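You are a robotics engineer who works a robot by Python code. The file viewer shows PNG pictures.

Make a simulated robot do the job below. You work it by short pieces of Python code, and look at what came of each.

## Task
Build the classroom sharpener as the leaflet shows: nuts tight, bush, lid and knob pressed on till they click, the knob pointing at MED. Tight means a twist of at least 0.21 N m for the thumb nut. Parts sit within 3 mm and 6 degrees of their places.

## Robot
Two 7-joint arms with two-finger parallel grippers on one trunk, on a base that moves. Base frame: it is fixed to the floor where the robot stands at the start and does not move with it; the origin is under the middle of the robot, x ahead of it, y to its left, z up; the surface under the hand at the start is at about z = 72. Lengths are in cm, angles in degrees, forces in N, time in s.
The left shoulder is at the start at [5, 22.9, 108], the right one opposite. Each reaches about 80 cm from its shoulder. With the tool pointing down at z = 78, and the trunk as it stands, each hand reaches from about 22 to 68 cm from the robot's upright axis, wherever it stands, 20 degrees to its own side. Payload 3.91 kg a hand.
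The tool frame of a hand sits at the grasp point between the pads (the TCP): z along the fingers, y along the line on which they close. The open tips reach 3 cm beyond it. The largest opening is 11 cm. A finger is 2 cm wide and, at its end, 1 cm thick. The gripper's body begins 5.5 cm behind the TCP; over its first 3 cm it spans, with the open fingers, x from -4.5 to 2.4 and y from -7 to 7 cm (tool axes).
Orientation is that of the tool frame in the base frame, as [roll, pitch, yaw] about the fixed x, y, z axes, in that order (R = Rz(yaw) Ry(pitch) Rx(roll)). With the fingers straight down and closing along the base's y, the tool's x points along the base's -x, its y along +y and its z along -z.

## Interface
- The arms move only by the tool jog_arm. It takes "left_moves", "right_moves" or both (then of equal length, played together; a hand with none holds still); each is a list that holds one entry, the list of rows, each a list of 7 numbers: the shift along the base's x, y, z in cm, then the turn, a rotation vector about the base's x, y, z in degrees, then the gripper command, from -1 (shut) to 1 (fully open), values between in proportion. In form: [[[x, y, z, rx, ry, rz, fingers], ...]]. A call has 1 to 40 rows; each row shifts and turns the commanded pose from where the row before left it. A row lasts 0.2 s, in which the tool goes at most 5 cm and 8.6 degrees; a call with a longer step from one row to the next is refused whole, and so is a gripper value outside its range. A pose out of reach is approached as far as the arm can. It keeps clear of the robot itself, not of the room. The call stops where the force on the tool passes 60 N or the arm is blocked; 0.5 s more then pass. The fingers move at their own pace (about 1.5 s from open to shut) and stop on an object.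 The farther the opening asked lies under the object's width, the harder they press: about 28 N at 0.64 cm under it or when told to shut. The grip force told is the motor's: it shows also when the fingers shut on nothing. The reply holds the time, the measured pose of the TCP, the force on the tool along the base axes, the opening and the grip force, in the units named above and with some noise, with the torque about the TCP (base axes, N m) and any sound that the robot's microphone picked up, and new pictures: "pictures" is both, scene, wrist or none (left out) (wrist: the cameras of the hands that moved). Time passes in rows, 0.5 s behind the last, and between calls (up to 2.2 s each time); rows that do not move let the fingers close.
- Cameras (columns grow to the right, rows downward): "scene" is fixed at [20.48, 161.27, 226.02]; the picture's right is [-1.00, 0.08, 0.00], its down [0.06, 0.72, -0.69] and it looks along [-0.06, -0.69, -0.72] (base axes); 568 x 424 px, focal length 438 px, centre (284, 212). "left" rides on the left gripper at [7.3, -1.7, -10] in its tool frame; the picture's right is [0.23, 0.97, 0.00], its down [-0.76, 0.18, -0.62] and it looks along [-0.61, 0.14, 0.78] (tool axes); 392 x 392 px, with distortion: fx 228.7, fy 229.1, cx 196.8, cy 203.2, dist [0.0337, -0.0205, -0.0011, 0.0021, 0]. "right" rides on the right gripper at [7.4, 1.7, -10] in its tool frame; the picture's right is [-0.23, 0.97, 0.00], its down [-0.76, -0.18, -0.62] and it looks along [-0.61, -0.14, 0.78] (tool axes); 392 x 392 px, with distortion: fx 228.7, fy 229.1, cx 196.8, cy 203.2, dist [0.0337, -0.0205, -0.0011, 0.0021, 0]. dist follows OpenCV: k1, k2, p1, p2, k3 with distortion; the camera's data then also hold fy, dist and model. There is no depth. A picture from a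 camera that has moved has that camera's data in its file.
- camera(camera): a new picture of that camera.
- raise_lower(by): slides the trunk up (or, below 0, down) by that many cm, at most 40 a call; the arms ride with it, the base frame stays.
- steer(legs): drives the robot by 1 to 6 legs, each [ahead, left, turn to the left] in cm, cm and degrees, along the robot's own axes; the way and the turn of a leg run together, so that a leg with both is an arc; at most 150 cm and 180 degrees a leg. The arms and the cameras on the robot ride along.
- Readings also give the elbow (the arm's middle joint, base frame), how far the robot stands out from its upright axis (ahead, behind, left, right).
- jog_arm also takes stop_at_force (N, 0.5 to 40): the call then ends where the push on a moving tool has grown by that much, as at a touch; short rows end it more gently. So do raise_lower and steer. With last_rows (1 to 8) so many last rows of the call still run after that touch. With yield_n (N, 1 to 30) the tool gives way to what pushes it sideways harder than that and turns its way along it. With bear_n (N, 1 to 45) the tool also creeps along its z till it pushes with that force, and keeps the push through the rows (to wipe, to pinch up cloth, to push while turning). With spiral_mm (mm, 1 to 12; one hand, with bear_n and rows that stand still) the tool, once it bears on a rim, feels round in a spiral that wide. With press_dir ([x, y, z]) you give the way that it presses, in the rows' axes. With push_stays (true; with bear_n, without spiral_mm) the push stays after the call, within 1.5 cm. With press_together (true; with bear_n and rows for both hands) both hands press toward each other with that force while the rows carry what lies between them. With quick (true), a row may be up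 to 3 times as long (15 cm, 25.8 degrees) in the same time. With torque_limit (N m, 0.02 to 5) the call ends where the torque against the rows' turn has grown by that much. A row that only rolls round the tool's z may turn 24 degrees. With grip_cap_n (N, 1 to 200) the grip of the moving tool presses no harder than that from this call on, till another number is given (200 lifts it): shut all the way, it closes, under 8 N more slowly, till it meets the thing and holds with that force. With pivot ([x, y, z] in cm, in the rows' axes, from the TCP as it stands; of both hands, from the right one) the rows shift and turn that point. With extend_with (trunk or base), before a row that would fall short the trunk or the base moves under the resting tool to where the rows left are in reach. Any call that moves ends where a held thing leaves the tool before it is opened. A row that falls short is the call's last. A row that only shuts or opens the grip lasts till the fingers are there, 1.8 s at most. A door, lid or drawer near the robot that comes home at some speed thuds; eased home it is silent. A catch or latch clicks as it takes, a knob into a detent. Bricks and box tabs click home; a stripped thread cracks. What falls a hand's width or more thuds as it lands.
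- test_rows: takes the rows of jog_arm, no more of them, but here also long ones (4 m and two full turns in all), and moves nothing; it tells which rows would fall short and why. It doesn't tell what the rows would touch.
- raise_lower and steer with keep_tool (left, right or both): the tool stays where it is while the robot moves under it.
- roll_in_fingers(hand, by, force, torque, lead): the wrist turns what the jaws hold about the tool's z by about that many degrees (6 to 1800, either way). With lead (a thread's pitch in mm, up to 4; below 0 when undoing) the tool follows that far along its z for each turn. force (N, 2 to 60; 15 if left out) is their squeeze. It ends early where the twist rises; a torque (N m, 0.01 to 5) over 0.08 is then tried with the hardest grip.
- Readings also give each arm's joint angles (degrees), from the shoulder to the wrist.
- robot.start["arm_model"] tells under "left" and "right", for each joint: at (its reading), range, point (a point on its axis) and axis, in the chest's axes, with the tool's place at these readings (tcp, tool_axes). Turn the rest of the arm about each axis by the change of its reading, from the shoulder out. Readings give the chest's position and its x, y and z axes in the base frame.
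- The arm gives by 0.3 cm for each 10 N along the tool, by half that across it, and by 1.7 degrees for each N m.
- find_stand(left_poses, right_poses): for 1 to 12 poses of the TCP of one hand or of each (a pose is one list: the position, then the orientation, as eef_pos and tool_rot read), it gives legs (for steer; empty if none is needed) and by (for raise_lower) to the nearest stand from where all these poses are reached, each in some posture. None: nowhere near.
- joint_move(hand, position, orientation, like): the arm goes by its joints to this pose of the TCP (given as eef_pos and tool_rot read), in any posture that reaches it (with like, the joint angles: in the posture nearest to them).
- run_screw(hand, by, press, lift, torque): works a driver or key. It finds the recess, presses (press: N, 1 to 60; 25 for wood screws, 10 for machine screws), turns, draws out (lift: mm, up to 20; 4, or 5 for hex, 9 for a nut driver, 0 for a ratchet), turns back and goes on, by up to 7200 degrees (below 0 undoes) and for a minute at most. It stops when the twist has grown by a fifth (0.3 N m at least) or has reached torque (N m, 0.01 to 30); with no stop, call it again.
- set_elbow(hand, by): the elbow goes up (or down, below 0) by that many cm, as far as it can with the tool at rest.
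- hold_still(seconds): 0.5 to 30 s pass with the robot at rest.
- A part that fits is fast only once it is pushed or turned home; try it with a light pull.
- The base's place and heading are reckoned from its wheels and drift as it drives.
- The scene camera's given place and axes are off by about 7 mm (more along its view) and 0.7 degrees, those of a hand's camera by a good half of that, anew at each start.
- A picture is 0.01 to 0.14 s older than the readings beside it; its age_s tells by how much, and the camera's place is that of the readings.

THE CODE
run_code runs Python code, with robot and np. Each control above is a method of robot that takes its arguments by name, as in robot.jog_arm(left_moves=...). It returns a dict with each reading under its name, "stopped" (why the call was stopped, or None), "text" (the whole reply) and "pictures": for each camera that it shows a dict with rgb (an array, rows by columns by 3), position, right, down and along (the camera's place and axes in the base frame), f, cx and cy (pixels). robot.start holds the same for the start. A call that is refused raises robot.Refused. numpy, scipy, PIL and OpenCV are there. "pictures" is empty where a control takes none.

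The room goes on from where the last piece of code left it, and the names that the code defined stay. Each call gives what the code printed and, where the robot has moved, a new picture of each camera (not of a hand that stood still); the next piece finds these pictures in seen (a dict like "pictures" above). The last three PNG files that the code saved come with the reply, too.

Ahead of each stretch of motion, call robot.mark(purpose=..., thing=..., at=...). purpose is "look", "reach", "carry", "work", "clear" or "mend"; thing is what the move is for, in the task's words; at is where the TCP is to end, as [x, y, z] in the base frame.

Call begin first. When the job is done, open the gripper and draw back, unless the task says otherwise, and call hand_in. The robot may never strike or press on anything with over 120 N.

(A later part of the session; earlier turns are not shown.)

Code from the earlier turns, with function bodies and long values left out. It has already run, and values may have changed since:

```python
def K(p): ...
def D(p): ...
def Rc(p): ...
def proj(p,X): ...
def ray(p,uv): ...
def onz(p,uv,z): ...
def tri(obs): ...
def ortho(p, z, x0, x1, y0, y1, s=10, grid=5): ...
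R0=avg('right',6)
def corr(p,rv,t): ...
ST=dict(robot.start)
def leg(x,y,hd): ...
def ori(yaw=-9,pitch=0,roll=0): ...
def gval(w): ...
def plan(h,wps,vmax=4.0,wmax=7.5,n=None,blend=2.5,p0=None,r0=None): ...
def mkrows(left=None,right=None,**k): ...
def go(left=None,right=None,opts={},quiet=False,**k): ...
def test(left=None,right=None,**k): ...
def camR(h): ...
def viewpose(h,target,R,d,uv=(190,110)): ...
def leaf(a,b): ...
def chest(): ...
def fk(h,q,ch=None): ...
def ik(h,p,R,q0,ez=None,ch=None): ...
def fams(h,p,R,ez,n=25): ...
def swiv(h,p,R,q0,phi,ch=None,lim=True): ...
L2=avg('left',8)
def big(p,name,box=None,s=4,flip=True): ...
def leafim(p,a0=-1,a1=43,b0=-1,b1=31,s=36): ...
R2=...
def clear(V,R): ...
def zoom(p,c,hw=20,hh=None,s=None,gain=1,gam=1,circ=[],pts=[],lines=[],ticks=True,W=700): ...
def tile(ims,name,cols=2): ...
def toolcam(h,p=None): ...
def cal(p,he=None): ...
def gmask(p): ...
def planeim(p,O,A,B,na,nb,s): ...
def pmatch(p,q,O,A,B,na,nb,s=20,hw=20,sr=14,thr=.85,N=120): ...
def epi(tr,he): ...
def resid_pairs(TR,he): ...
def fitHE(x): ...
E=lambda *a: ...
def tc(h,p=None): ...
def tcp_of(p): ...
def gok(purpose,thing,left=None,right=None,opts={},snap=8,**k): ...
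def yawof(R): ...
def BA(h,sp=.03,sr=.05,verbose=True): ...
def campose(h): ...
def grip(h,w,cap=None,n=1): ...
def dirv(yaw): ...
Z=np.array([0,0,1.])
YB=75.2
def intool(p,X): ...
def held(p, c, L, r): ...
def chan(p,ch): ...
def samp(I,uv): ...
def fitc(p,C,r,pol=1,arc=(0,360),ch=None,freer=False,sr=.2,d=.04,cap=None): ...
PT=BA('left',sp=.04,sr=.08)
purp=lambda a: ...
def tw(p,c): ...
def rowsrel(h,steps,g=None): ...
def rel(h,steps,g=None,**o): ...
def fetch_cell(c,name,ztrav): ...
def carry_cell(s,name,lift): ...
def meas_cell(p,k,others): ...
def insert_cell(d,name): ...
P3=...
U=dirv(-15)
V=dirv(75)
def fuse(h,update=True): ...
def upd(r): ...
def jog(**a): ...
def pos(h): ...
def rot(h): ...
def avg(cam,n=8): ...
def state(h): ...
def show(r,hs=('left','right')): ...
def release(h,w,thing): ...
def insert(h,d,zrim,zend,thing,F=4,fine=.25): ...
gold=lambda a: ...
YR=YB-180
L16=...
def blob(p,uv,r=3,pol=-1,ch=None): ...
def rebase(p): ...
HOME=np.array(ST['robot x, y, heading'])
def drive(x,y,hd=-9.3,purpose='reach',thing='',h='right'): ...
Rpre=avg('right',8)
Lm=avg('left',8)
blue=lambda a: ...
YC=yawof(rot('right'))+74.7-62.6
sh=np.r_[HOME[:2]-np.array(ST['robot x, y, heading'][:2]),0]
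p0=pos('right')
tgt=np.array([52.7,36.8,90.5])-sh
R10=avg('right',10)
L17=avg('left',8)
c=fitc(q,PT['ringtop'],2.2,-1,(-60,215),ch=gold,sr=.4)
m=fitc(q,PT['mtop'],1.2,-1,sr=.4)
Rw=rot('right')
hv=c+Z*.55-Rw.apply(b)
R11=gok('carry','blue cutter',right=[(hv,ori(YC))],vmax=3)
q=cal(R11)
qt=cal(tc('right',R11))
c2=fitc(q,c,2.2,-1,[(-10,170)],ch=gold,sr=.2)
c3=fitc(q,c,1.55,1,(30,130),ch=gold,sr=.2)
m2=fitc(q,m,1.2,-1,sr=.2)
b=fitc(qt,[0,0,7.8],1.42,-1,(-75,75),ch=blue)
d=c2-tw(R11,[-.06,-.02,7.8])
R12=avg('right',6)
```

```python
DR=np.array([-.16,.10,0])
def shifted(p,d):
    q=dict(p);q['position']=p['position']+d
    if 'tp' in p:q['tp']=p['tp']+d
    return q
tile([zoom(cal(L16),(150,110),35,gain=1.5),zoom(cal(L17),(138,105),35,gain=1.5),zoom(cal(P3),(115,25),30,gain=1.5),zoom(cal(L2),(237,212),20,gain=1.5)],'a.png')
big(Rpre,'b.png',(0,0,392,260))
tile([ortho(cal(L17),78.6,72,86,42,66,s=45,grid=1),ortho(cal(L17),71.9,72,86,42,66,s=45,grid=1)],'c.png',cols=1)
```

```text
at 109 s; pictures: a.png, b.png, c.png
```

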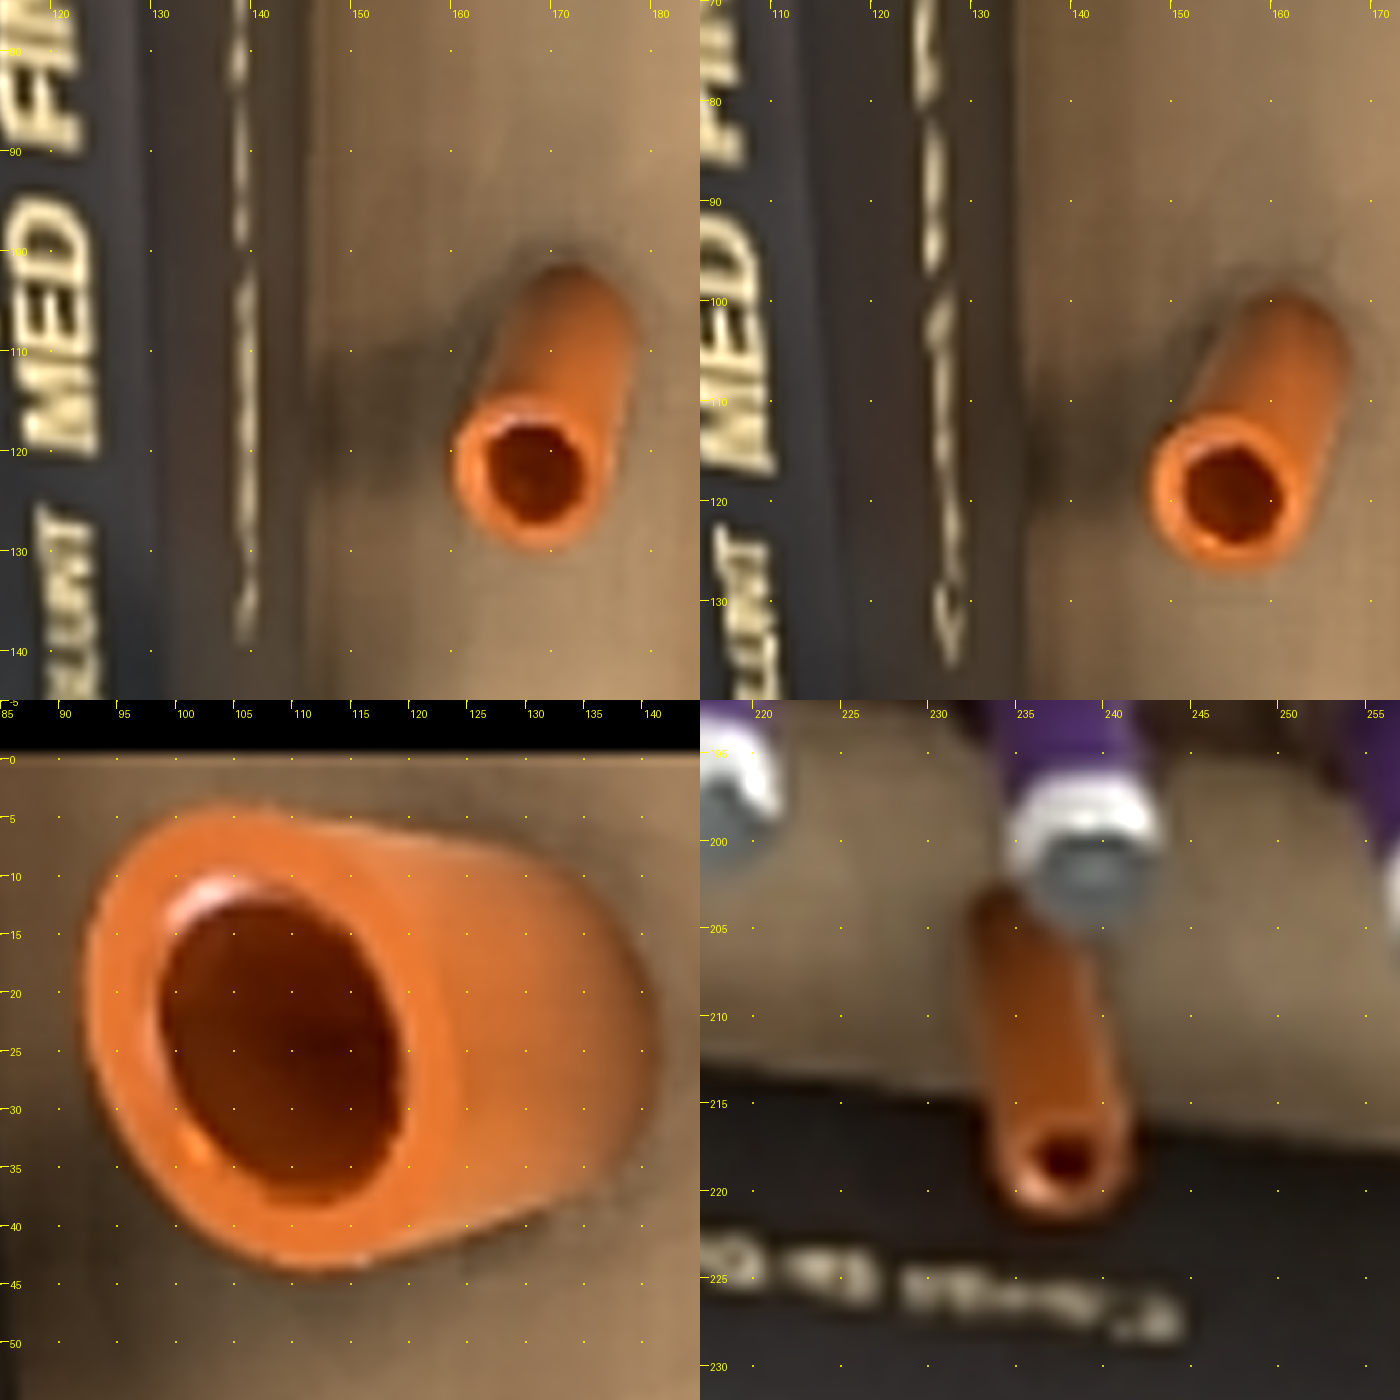

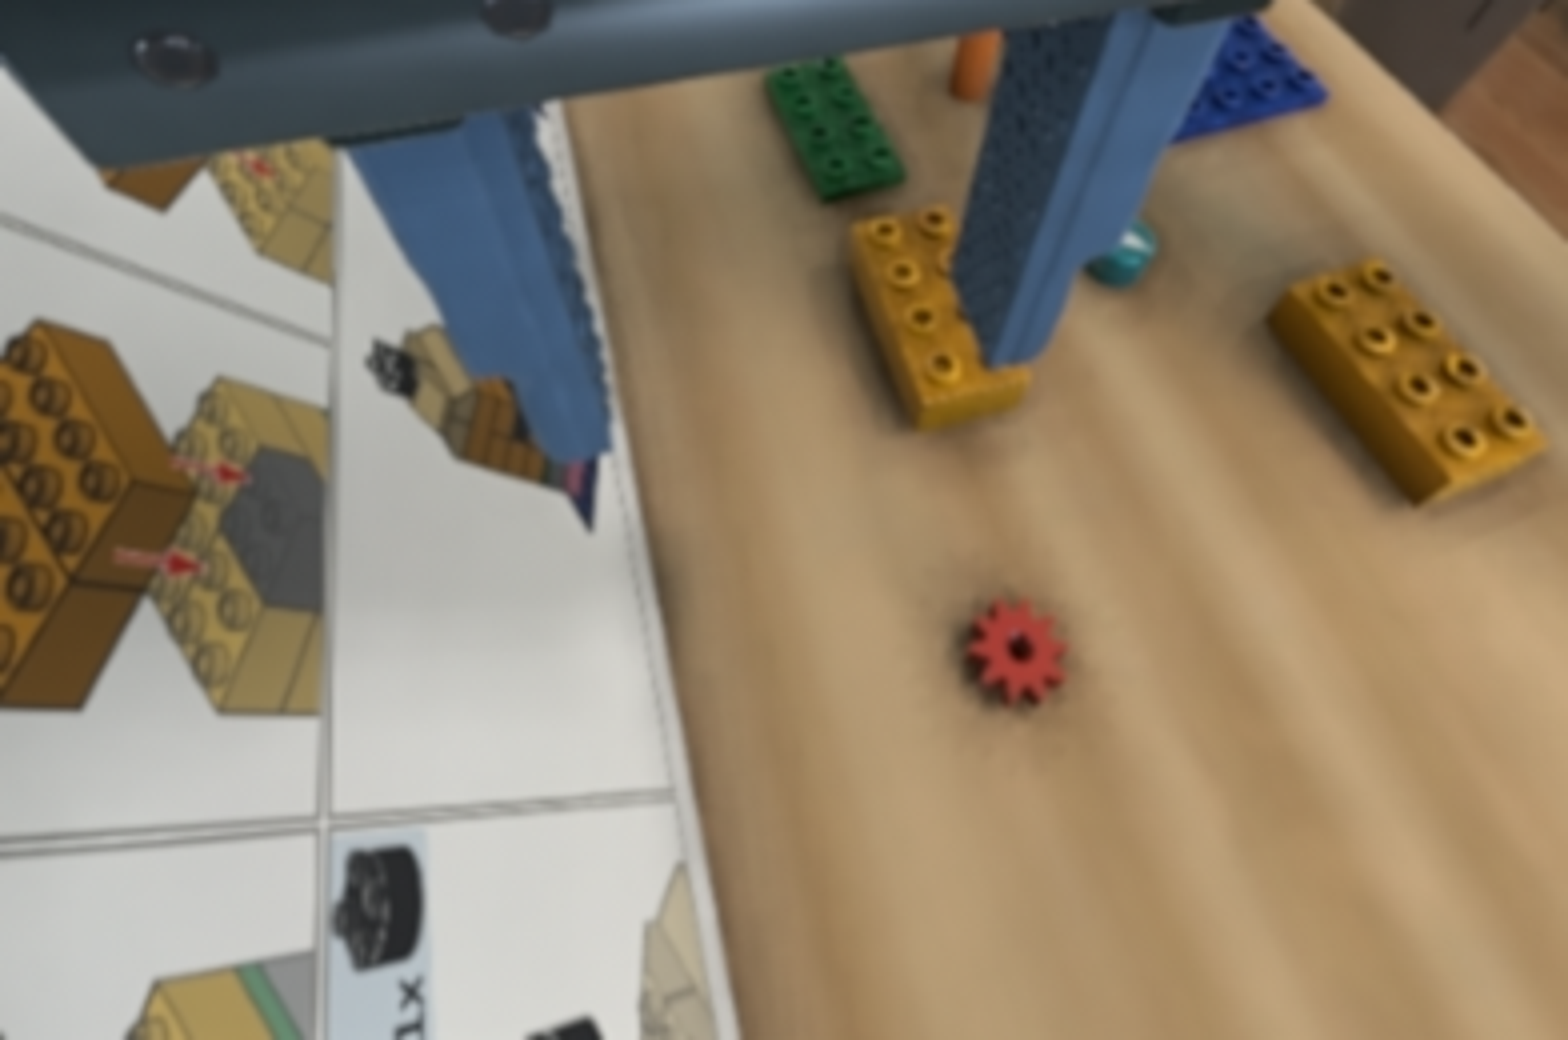

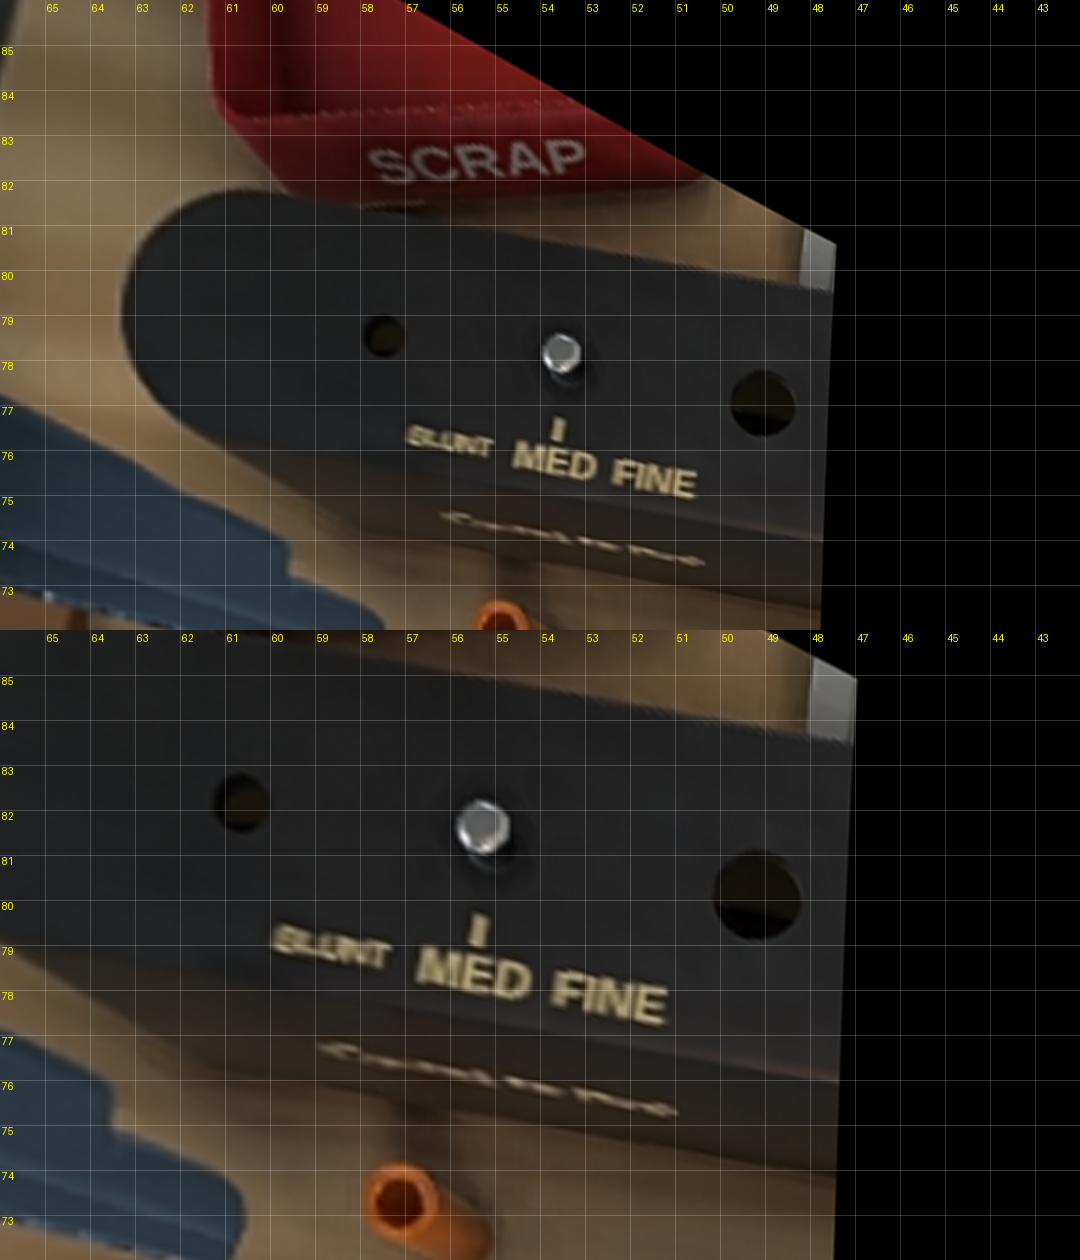

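```python
sp,e=tri([(cal(L16),np.array((168.3,122.2))),(cal(P3),np.array((108.8,24.8))),(cal(L2),np.array((237.6,218.4)))]);print(sp,e)
org=lambda a:a[...,0]-a[...,2]
print(fitc(cal(P3),sp,.43,1,freer=True),fitc(cal(P3),sp,.66,-1,(-120,60),ch=org,freer=True))
sp1=fitc(cal(L17),sp+DR,.43,1,sr=.3);print(sp1,sp1-sp)
# finger profile: points of the camera-side face (x=+1)
qt=cal(tc('left'))
def onx(q,uv,x):
    d=ray(q,uv);return q['position']+d*(x-q['position'][0])/d[0]
for uv in((177.8,152),(161,152),(155.5,171.5),(146.5,173.5),(137,215),(220.3,161.3),(234,166),(238.5,188),(247.5,191)): print(uv,onx(qt,uv,1).round(2))
print(tri([(cal(R2),np.array((33,177))),(cal(R0),np.array((109,116)))]),onz(cal(R2),(33,177),sp[2]),onz(cal(Rpre),(149,237),71.9))
```

```text
[72.53785702 55.59454193 76.17978087] [array([ 0.9, -0.6]), array([-3.6, -2.4]), array([ 0.7, -0.2])]
(array([72.38637996, 55.68735179, 76.17978087]), np.float64(0.4434518078270424)) (array([72.41398085, 55.68438605, 76.17978087]), np.float64(0.6909339181989602))
[72.46021304 55.70493116 76.17978087] [-0.07764398  0.11038923  0.        ]
(177.8, 152) [ 1.   -1.38  3.03]
(161, 152) [ 1.   -2.37  2.57]
(155.5, 171.5) [ 1.   -2.37  0.32]
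(146.5, 173.5) [ 1.   -2.78 -0.03]
(137, 215) [ 1.   -2.62 -3.16]
(220.3, 161.3) [1.   1.38 3.  ]
(234, 166) [1.   2.27 2.75]
(238.5, 188) [1.   2.22 0.31]
(247.5, 191) [1.   2.72 0.19]
(array([ 49.42107263, -21.84689198,  76.99783621]), [array([-0., -0.]), array([0., 0.])]) [ 49.63452138 -22.66291774  76.17978087] [ 49.66483276 -22.87202374  71.9       ]
at 109 s; pictures: none, as the robot has not moved
```

```python
release('right',2.1,'blue cutter')
p0=pos('right');sp2=np.array([49.45,-22.7,76.2]);sp1=np.array([72.43,55.72,76.2])
gl=sp1-.1*V+Z*2.1
L18,R13=gok('reach','orange spacers',left=[(gl+Z*1.5-.05*U,ori(YB+2),gval(2.3))],right=[(p0+Z*4.7,ori(YC),gval(2.2)),([51,20,86.5],ori(YR),gval(3.4)),([49.5,-18,83],ori(YR),gval(3.4)),(sp2+Z*4.2,ori(YR),gval(3.4))],blend=1.5)
q=cal(L18);s1_=fitc(q,sp1,.44,1,sr=.24);q2=cal(R13);s2_=fitc(q2,sp2,.44,1,sr=.4);print(s1_,intool(L18,s1_),s2_)
tile([zoom(q,(190,160),50,gain=1.3,circ=[(s1_,.68),([*s1_[:2],71.9],.68)]),zoom(q2,(190,150),50,gain=1.3,circ=[(s2_,.68),([*s2_[:2],71.9],.68)])],'a.png')
```

```text
t=114.2 stopped=None
 left: p=[72.43, 55.63, 79.82] F=[-0.3, -0.1, 0.1] T=[-0.02, -0.02, 0.02] w=2.35 g=0.0 q=[82.1, 44.5, -95.7, 82.2, -94.1, 77.9, -55.5]
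 right: p=[49.54, -22.63, 80.42] F=[-0.8, -0.4, 0.5] T=[0.0, 0.0, 0.01] w=3.42 g=0.2 q=[77.6, 78.3, -91.7, 78.8, -89.4, 76.1, -83.9]
 cam-tcp left [72.37 55.66 79.77] tilt [ 0.13 -0.19] yaw 77.0 | aim [72.36 55.64 79.8 ]
 cam-tcp right [ 49.4  -22.65  80.42] tilt [-0.07  0.28] yaw -104.8 | aim [ 49.45 -22.7   80.4 ]
[72.43895878 55.65321434 76.2       ] [-0.0168254  -0.05953616  3.57267208] [ 49.55063835 -22.94106497  76.2       ]
at 114 s; pictures: scene, right, left, a.png
```

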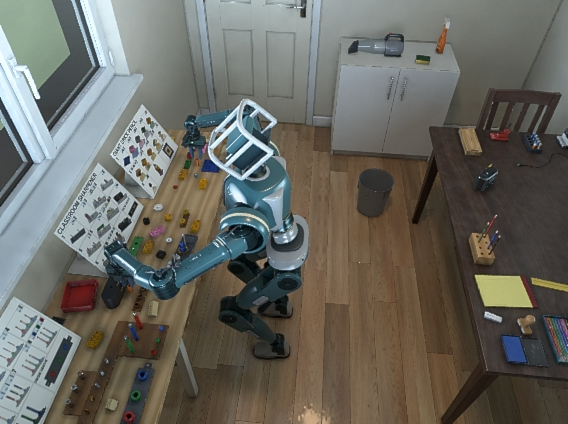

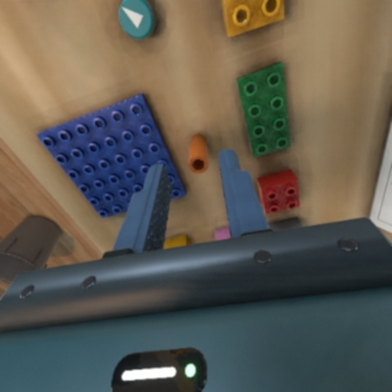

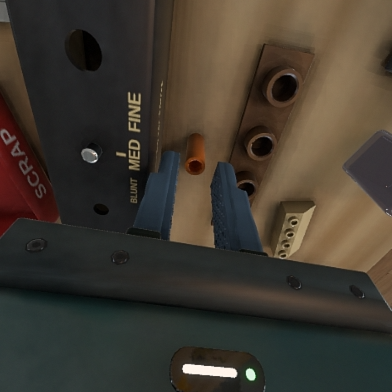

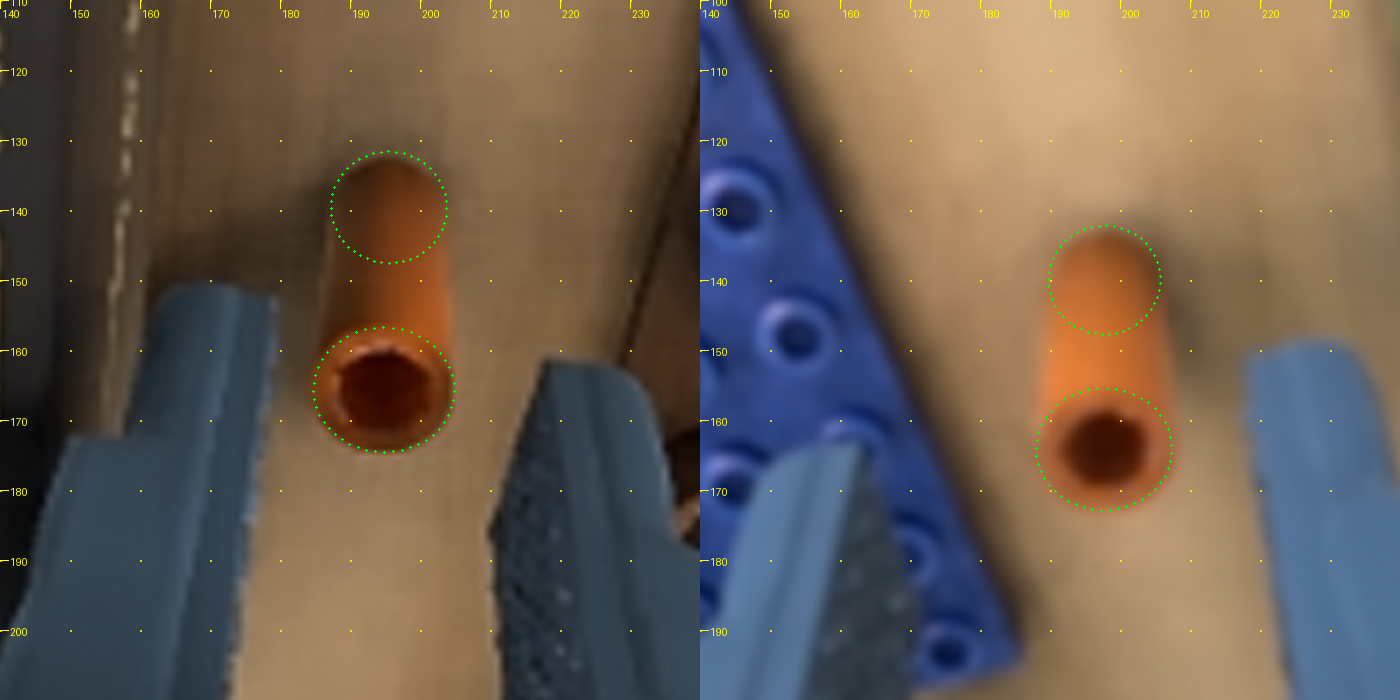

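```python
gl=s1_-.12*V+Z*2.1-.03*U;gr=s2_+Z*1.85
a,b=gok('reach','orange spacers',left=[(gl,ori(YB+1),gval(2.0))],right=[(gr,ori(YR),gval(2.6))],vmax=1.5,snap=3)
r=jog(left_moves=[[[0,0,0,0,0,0,-1]]],right_moves=[[[0,0,0,0,0,0,-1]]],grip_cap_n=15);show(r)
PT['post1']=np.array([55.0,45.11,81.05])+DR;PT['post2']=np.array([51.85,33.65,81.05])+DR
hl=PT['post1']+Z*(1.6+6.4)-.1*V
pl,pr=pos('left'),pos('right')
L19,R14=gok('carry','orange spacers',left=[(pl+Z*3-U*.15,ori(YB)),(pl+Z*9-U*4,ori(YB)),(hl+Z*.5+U*3,ori(YB)),(hl,ori(YB))],right=[(pr+Z*4,ori(YR)),([50.5,-8,87],ori(YR)),([50.5,6,88.5],ori(YR))],blend=1.5)
q=cal(L19);tile([zoom(q,(195,145),40,gain=1.3,circ=[(PT['post1'],.3)]+held(L19,[-.1,0,2.1],4.3,.68)),zoom(q,(195,80),70,gain=1.3,circ=[(PT['ringtop']+DR,2.2),(PT['mtop']+DR,1.2)])],'a.png')
```

```text
t=115.2 stopped=None
 left: p=[72.49, 55.61, 78.36] F=[0.2, -0.2, 1.2] T=[-0.04, -0.04, -0.03] w=1.99 g=0.0 q=[81.0, 43.7, -96.0, 81.0, -94.5, 77.1, -56.3]
 right: p=[49.57, -22.85, 78.04] F=[-0.4, -0.1, -0.9] T=[-0.02, 0.03, 0.05] w=2.61 g=0.1 q=[80.9, 76.7, -99.7, 76.8, -87.7, 71.4, -84.4]
 cam-tcp left [72.44 55.58 78.34] tilt [-0.29  0.04] yaw 76.49 | aim [72.38 55.55 78.3 ]
 cam-tcp right [ 49.56 -22.87  78.  ] tilt [0.   0.02] yaw -104.79 | aim [ 49.55 -22.94  78.05]
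t=116.3 stopped=None
 left: p=[72.47, 55.63, 78.36] F=[0.3, 0.1, 1.2] T=[-0.03, -0.02, 0.01] w=1.29 g=13.2 q=[81.0, 43.7, -96.0, 81.0, -94.5, 77.1, -56.3] meanF=[0.15, 0.12, -0.17]
 right: p=[49.57, -22.87, 78.05] F=[0.1, -0.2, -0.3] T=[-0.02, -0.04, -0.01] w=1.29 g=13.5 q=[80.8, 76.7, -99.6, 76.8, -87.7, 71.4, -84.4] meanF=[-0.08, -0.03, 0.04]
t=119.0 stopped=None
 left: p=[54.74, 44.93, 89.07] F=[0.4, 1.3, 0.4] T=[0.02, -0.04, 0.03] w=1.29 g=13.3 q=[91.9, 42.5, -93.3, 121.8, -89.9, 87.6, -16.4]
 right: p=[50.55, 5.86, 88.44] F=[-0.6, 0.9, 0.0] T=[-0.01, 0.04, -0.05] w=1.29 g=13.8 q=[89.0, 64.0, -91.0, 120.2, -91.3, 88.6, -28.0]
 cam-tcp left [54.75 45.07 89.  ] tilt [0.04 0.02] yaw 75.21 | aim [54.81 45.11 89.05]
 cam-tcp right [50.55  5.9  88.51] tilt [-0.01 -0.01] yaw -104.83 | aim [50.5  6.  88.5]
at 119 s; pictures: scene, right, left, a.png
```

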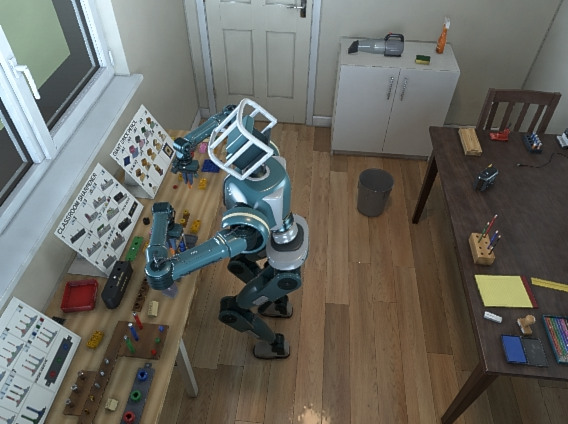

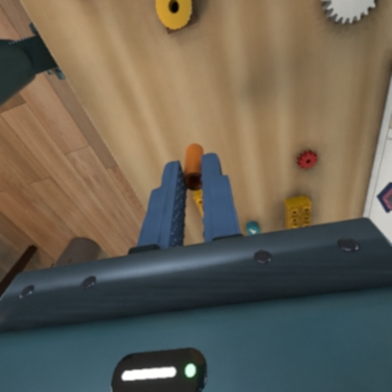

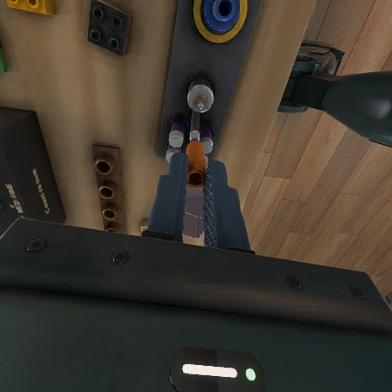

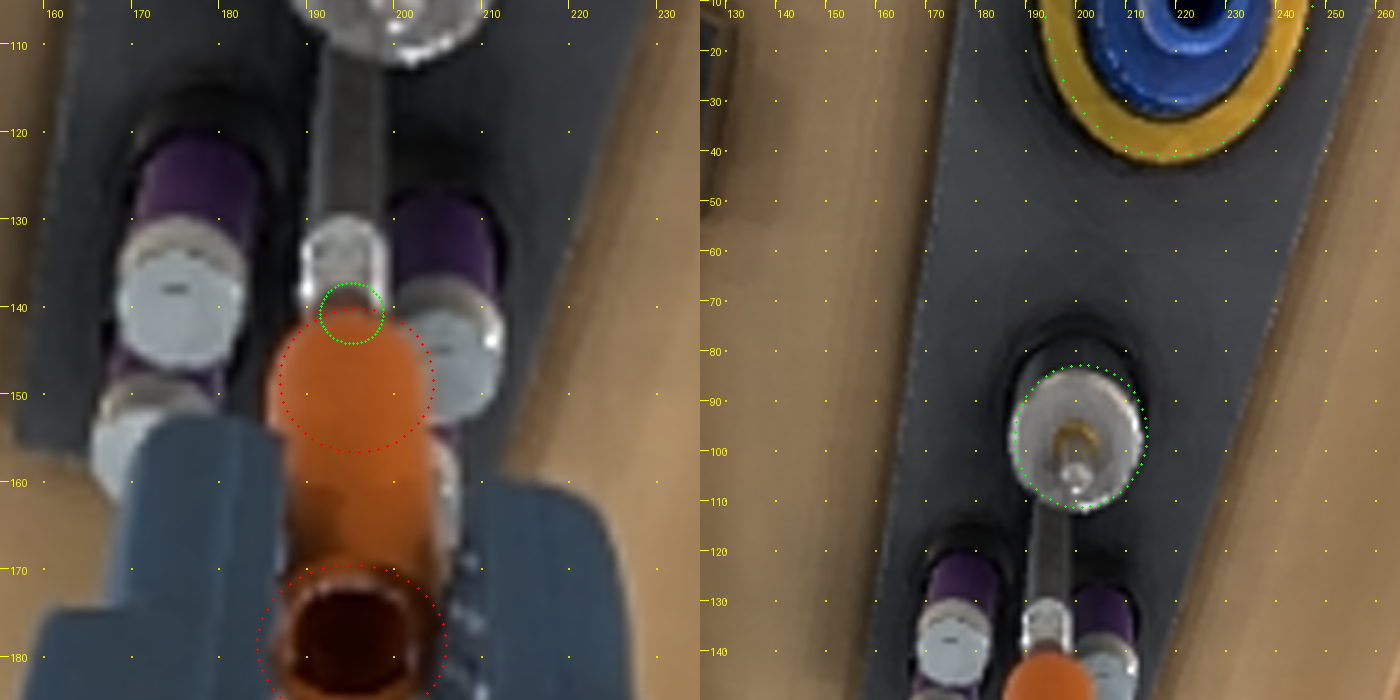

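```python
d=PT['post1']-tw(L19,[-.1,0,6.4]);d[2]=0;print(d)
def insert(h,d,zrim,zend,thing,F=4,fine=.22,coarse=.5,extra=[]):
    p0=pos(h);robot.mark(purpose='carry',thing=thing,at=[*(p0+d)[:2].tolist(),zend])
    st=[np.array([d[0],d[1],-min(.4,max(0,p0[2]-zrim-.35))])];z=p0[2]+st[0][2]
    while z>zend-.3:
        s=coarse
        for zr in [zrim]+extra:
            if z-s<zr+.15 and z>zr-.25: s=fine
        if z-s<zend+.2: s=.17
        st.append(-Z*s);z-=s
    return rel(h,st,stop_at_force=F)
insert('left',d,87.45,79.57,'left spacer',F=3.5)
L20=avg('left',6);tile([zoom(cal(L20),(195,165),45,gain=1.5,gam=.8)],'a.png')
```

```text
[0.0600713  0.04120056 0.        ]
t=122.9 stopped=stopped in row 17 (left hand): the force on the tool changed by as much as was asked; the commanded pose now lies on the row's line, as far along as the tool got
 left: p=[54.91, 45.3, 82.97] F=[-0.4, -2.0, -1.6] T=[-0.07, -0.01, 0.04] w=1.29 g=12.7 q=[85.0, 41.9, -97.7, 120.2, -98.8, 82.3, -16.7]
 tcp left [54.84 45.22 82.97] tilt [ 0.04 -0.08] yaw 75.14
at 123 s; pictures: scene, left, a.png
```

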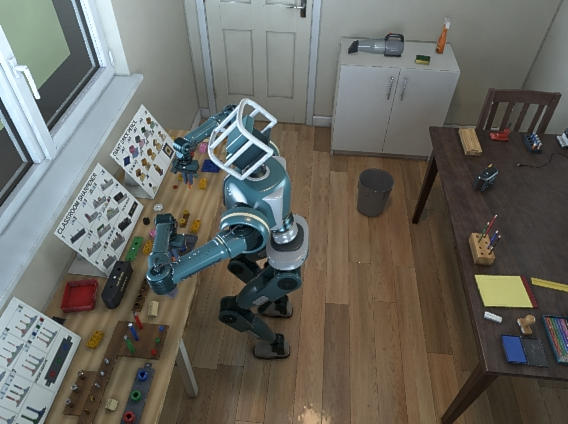

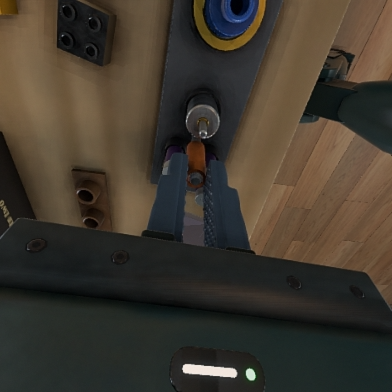

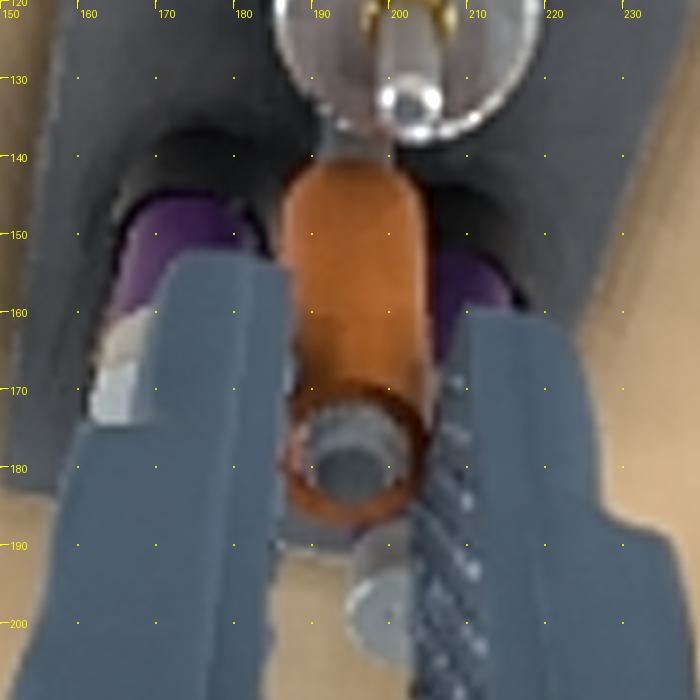

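```python
insert('left',-.08*V-.01*U,80.95,79.57,'left spacer',F=4.5)
L20=avg('left',6);tile([zoom(cal(L20),(195,175),50,gain=1.5,gam=.8)],'a.png')
```

```text
t=126.3 stopped=stopped in row 14 (left hand): the force on the tool changed by as much as was asked; the commanded pose now lies on the row's line, as far along as the tool got
 left: p=[54.81, 45.05, 79.57] F=[-0.1, 0.4, 0.0] T=[-0.01, 0.0, 0.03] w=1.29 g=13.9 q=[81.2, 41.0, -100.0, 118.3, -103.6, 79.5, -16.6]
 tcp left [54.76 45.05 79.49] tilt [0.   0.04] yaw 75.16
at 126 s; pictures: scene, left, a.png
```

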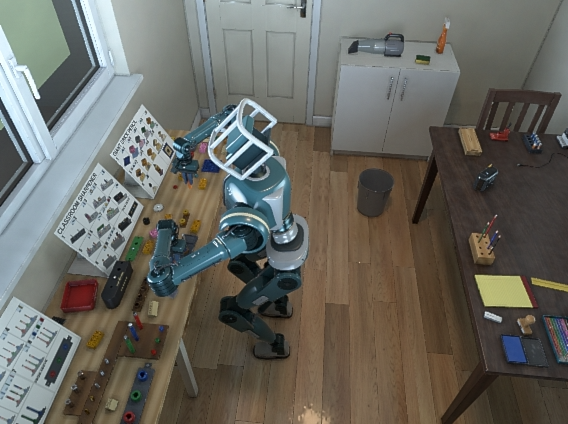

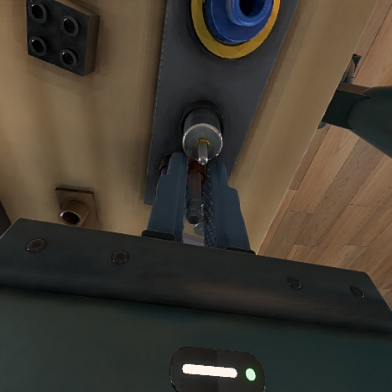

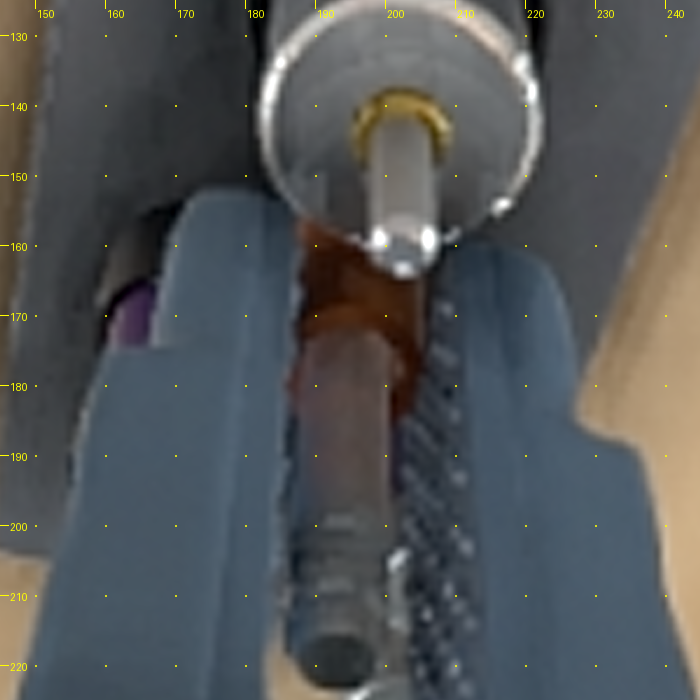

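```python
release('left',2.1,'left spacer')
pl=pos('left');hr=PT['post2']+Z*(1.7+6.15)
gp=np.array([74.8,33.5,82])
L21,R15=gok('carry','right spacer',left=[(pl+Z*6,ori(YB),gval(2.1)),([62,44,87],ori(YB),gval(5)),([71,37,85],ori(YB+4),gval(7)),(gp,ori(YB+5),gval(7))],right=[([50.6,12,88.6],ori(YR)),(hr,ori(YR))],blend=1.5)
q=cal(R15);tile([zoom(q,(195,145),40,gain=1.3,circ=[(PT['post2'],.3)]+held(R15,[0,0,1.85],4.3,.68)),zoom(q,(195,80),70,gain=1.3,circ=[(PT['ringtop']+DR,2.2),(PT['mtop']+DR,1.2)])],'a.png')
big(L21,'b.png',(0,0,392,260))
```

```text
t=129.3 stopped=None
 left: p=[74.82, 33.43, 82.05] F=[-0.2, -0.6, 0.0] T=[-0.01, 0.0, 0.0] w=6.98 g=0.1 q=[83.8, 7.0, -92.6, 51.7, -92.9, 83.3, -45.8]
 right: p=[51.69, 33.84, 88.87] F=[0.4, -0.6, -0.4] T=[0.02, 0.02, 0.01] w=1.29 g=13.4 q=[89.7, 14.1, -89.9, 108.2, -90.3, 90.1, 9.8]
 cam-tcp left [74.77 33.44 82.02] tilt [ 0.22 -0.1 ] yaw 80.1 | aim [74.8 33.5 82. ]
 cam-tcp right [51.66 33.75 88.85] tilt [0.02 0.04] yaw -104.82 | aim [51.69 33.75 88.9 ]
at 129 s; pictures: scene, right, left, a.png, b.png
```

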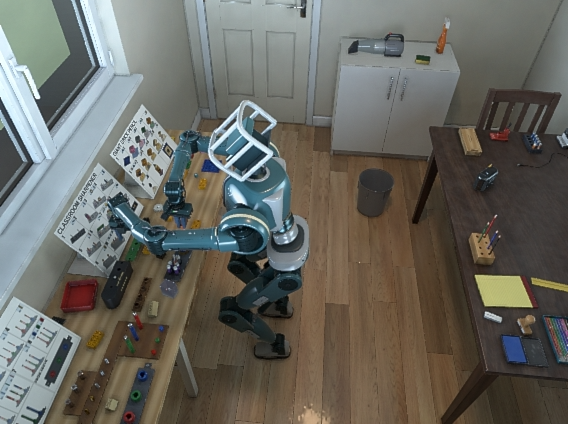

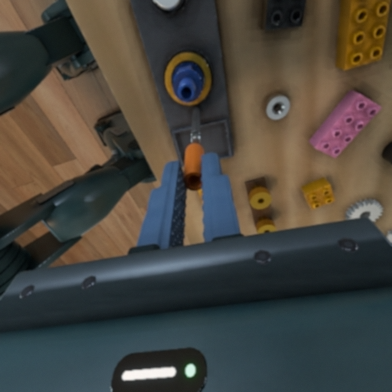

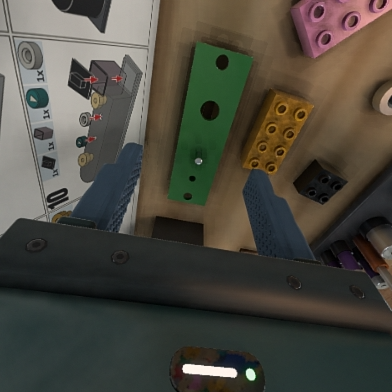

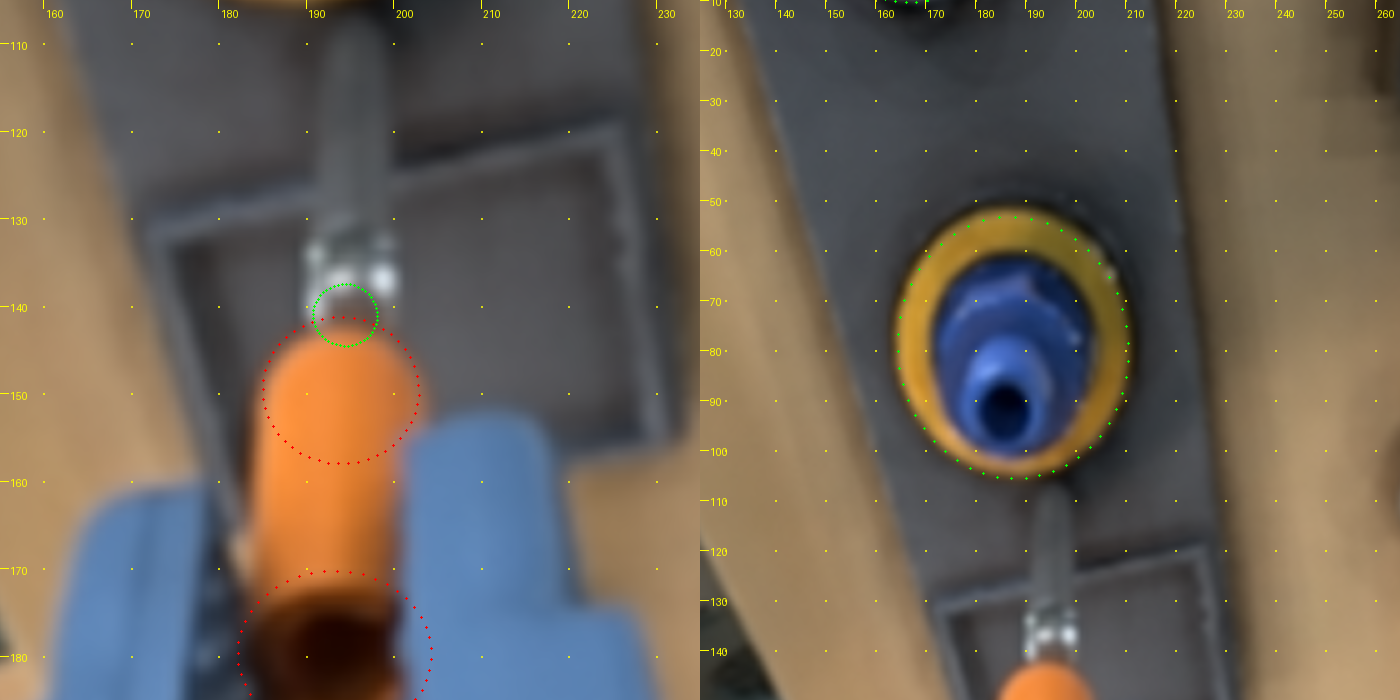

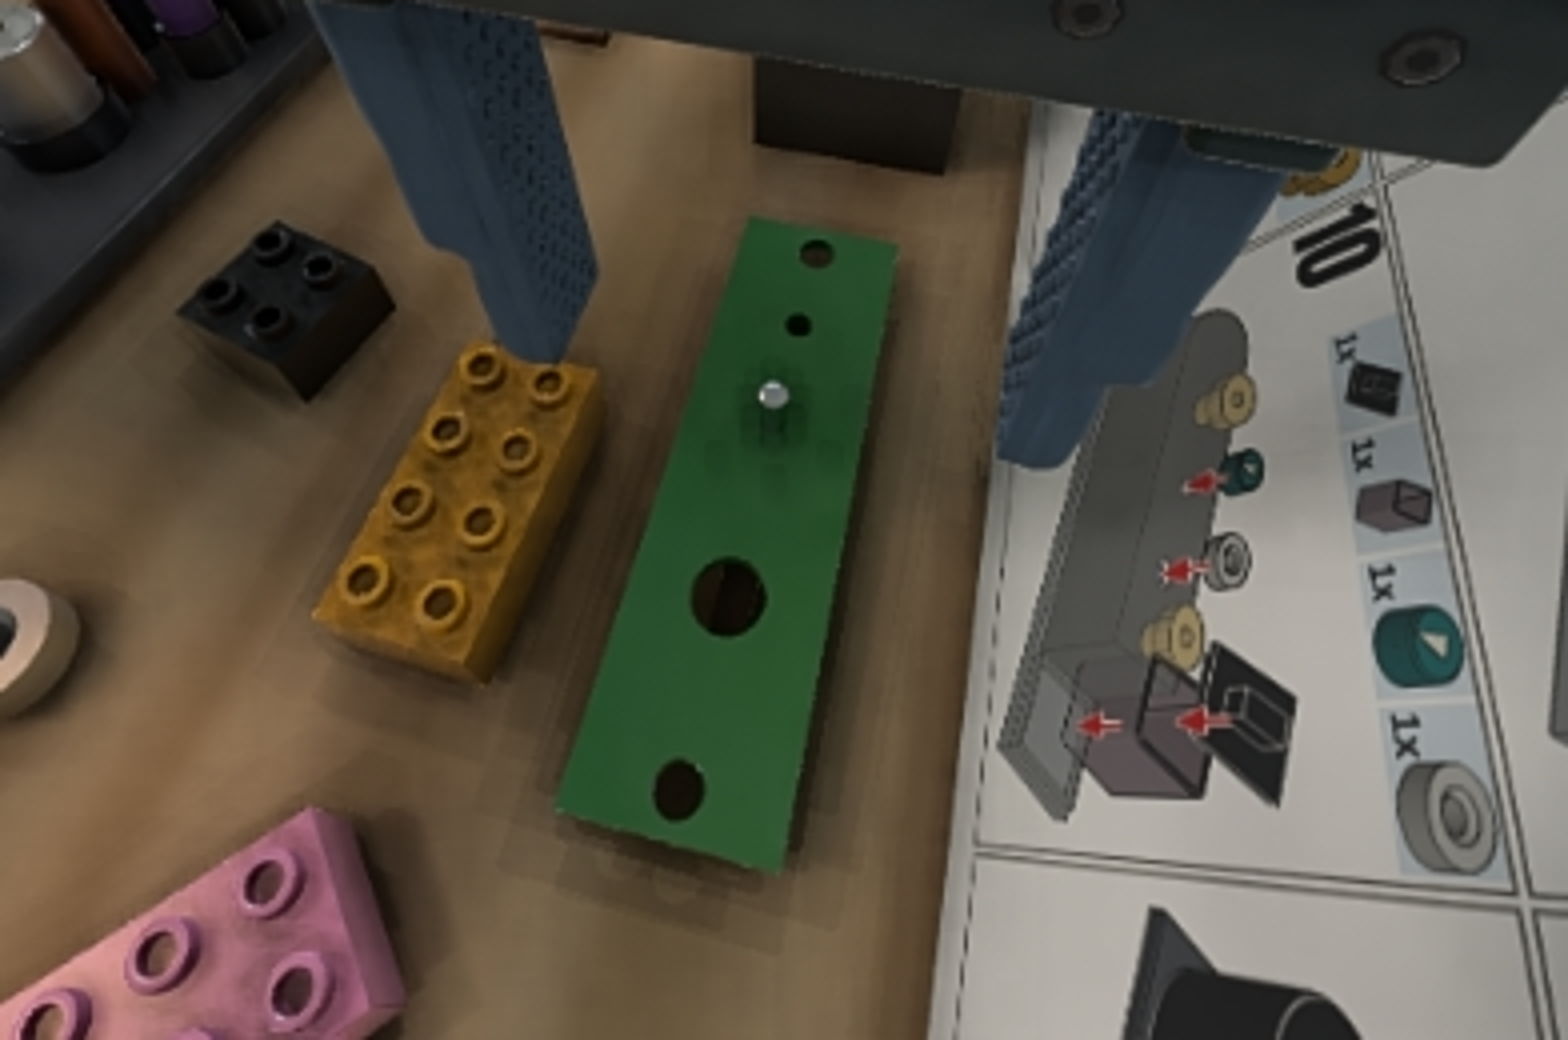

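```python
d=PT['post2']+.07*U-tw(R15,[0,0,6.15]);d[2]=0;print(d)
insert('right',d,87.2,79.2,'right spacer',F=4.5)
R16=avg('right',6);tile([zoom(cal(R16),(195,175),50,gain=1.5,gam=.8)],'a.png')
```

```text
[ 0.09249418 -0.02172805  0.        ]
t=133.8 stopped=stopped in row 20 (right hand): the force on the tool changed by as much as was asked; the commanded pose now lies on the row's line, as far along as the tool got
 right: p=[51.74, 33.71, 80.86] F=[0.2, 0.7, -1.6] T=[-0.01, -0.02, -0.01] w=1.29 g=13.4 q=[82.2, 13.5, -97.1, 105.8, -99.8, 83.5, 9.1]
 tcp right [51.74 33.74 80.85] tilt [0.01 0.03] yaw -104.79
at 134 s; pictures: scene, right, a.png
```

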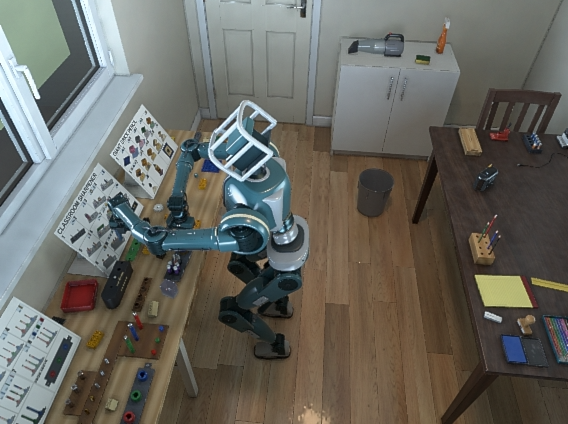

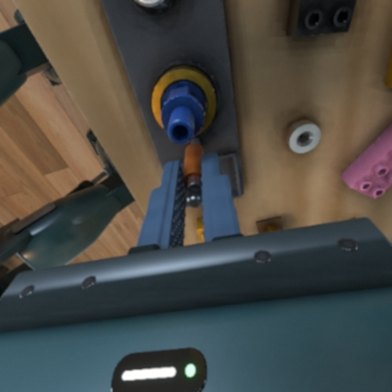

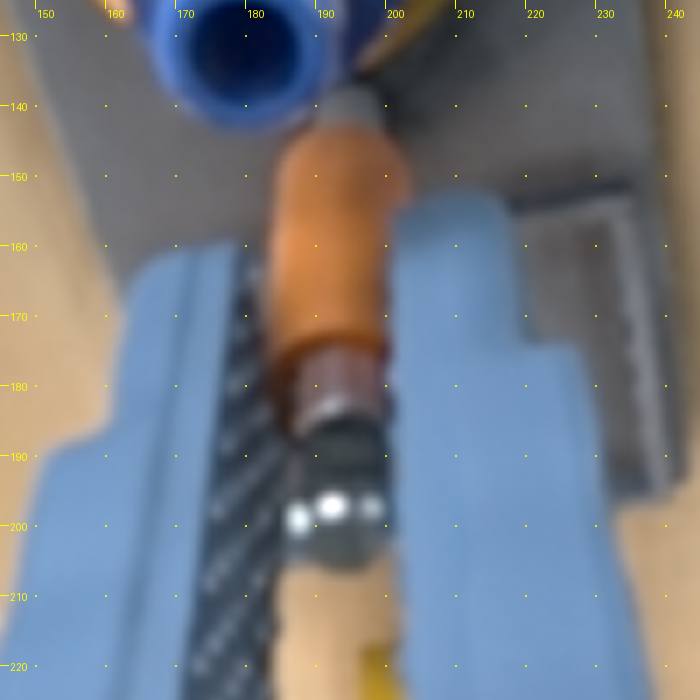

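```python
insert('right',.02*U+.02*V,79.2,79.2,'right spacer',F=5,coarse=.3)
R16=avg('right',6);tile([zoom(cal(R16),(195,175),50,gain=1.5,gam=.8)],'a.png')
print(tri([(cal(L21),np.array((198.5,161.2))),(cal(shifted(L2,DR)),np.array((136.3,221.3)))]))
tile([zoom(cal(L21),(212,85),50,gain=1.5),zoom(cal(L21),(195,175),35,gain=1.5),zoom(cal(L2),(131,218),40,gain=1.5),zoom(cal(Lm),(125,195),35,gain=1.5)],'b.png')
```

```text
t=136.1 stopped=stopped in row 8 (right hand): the force on the tool changed by as much as was asked; the commanded pose now lies on the row's line, as far along as the tool got
 right: p=[51.82, 33.83, 79.16] F=[0.4, -0.4, 0.7] T=[-0.03, 0.02, 0.03] w=1.29 g=13.4 q=[80.7, 13.3, -98.5, 104.9, -101.6, 82.2, 8.8]
 tcp right [51.75 33.78 79.19] tilt [ 0.01 -0.03] yaw -104.76
(array([74.48997732, 35.08806633, 74.65887535]), [array([ 0.2, -0.2]), array([0.1, 0.1])])
at 136 s; pictures: scene, right, a.png, b.png
```

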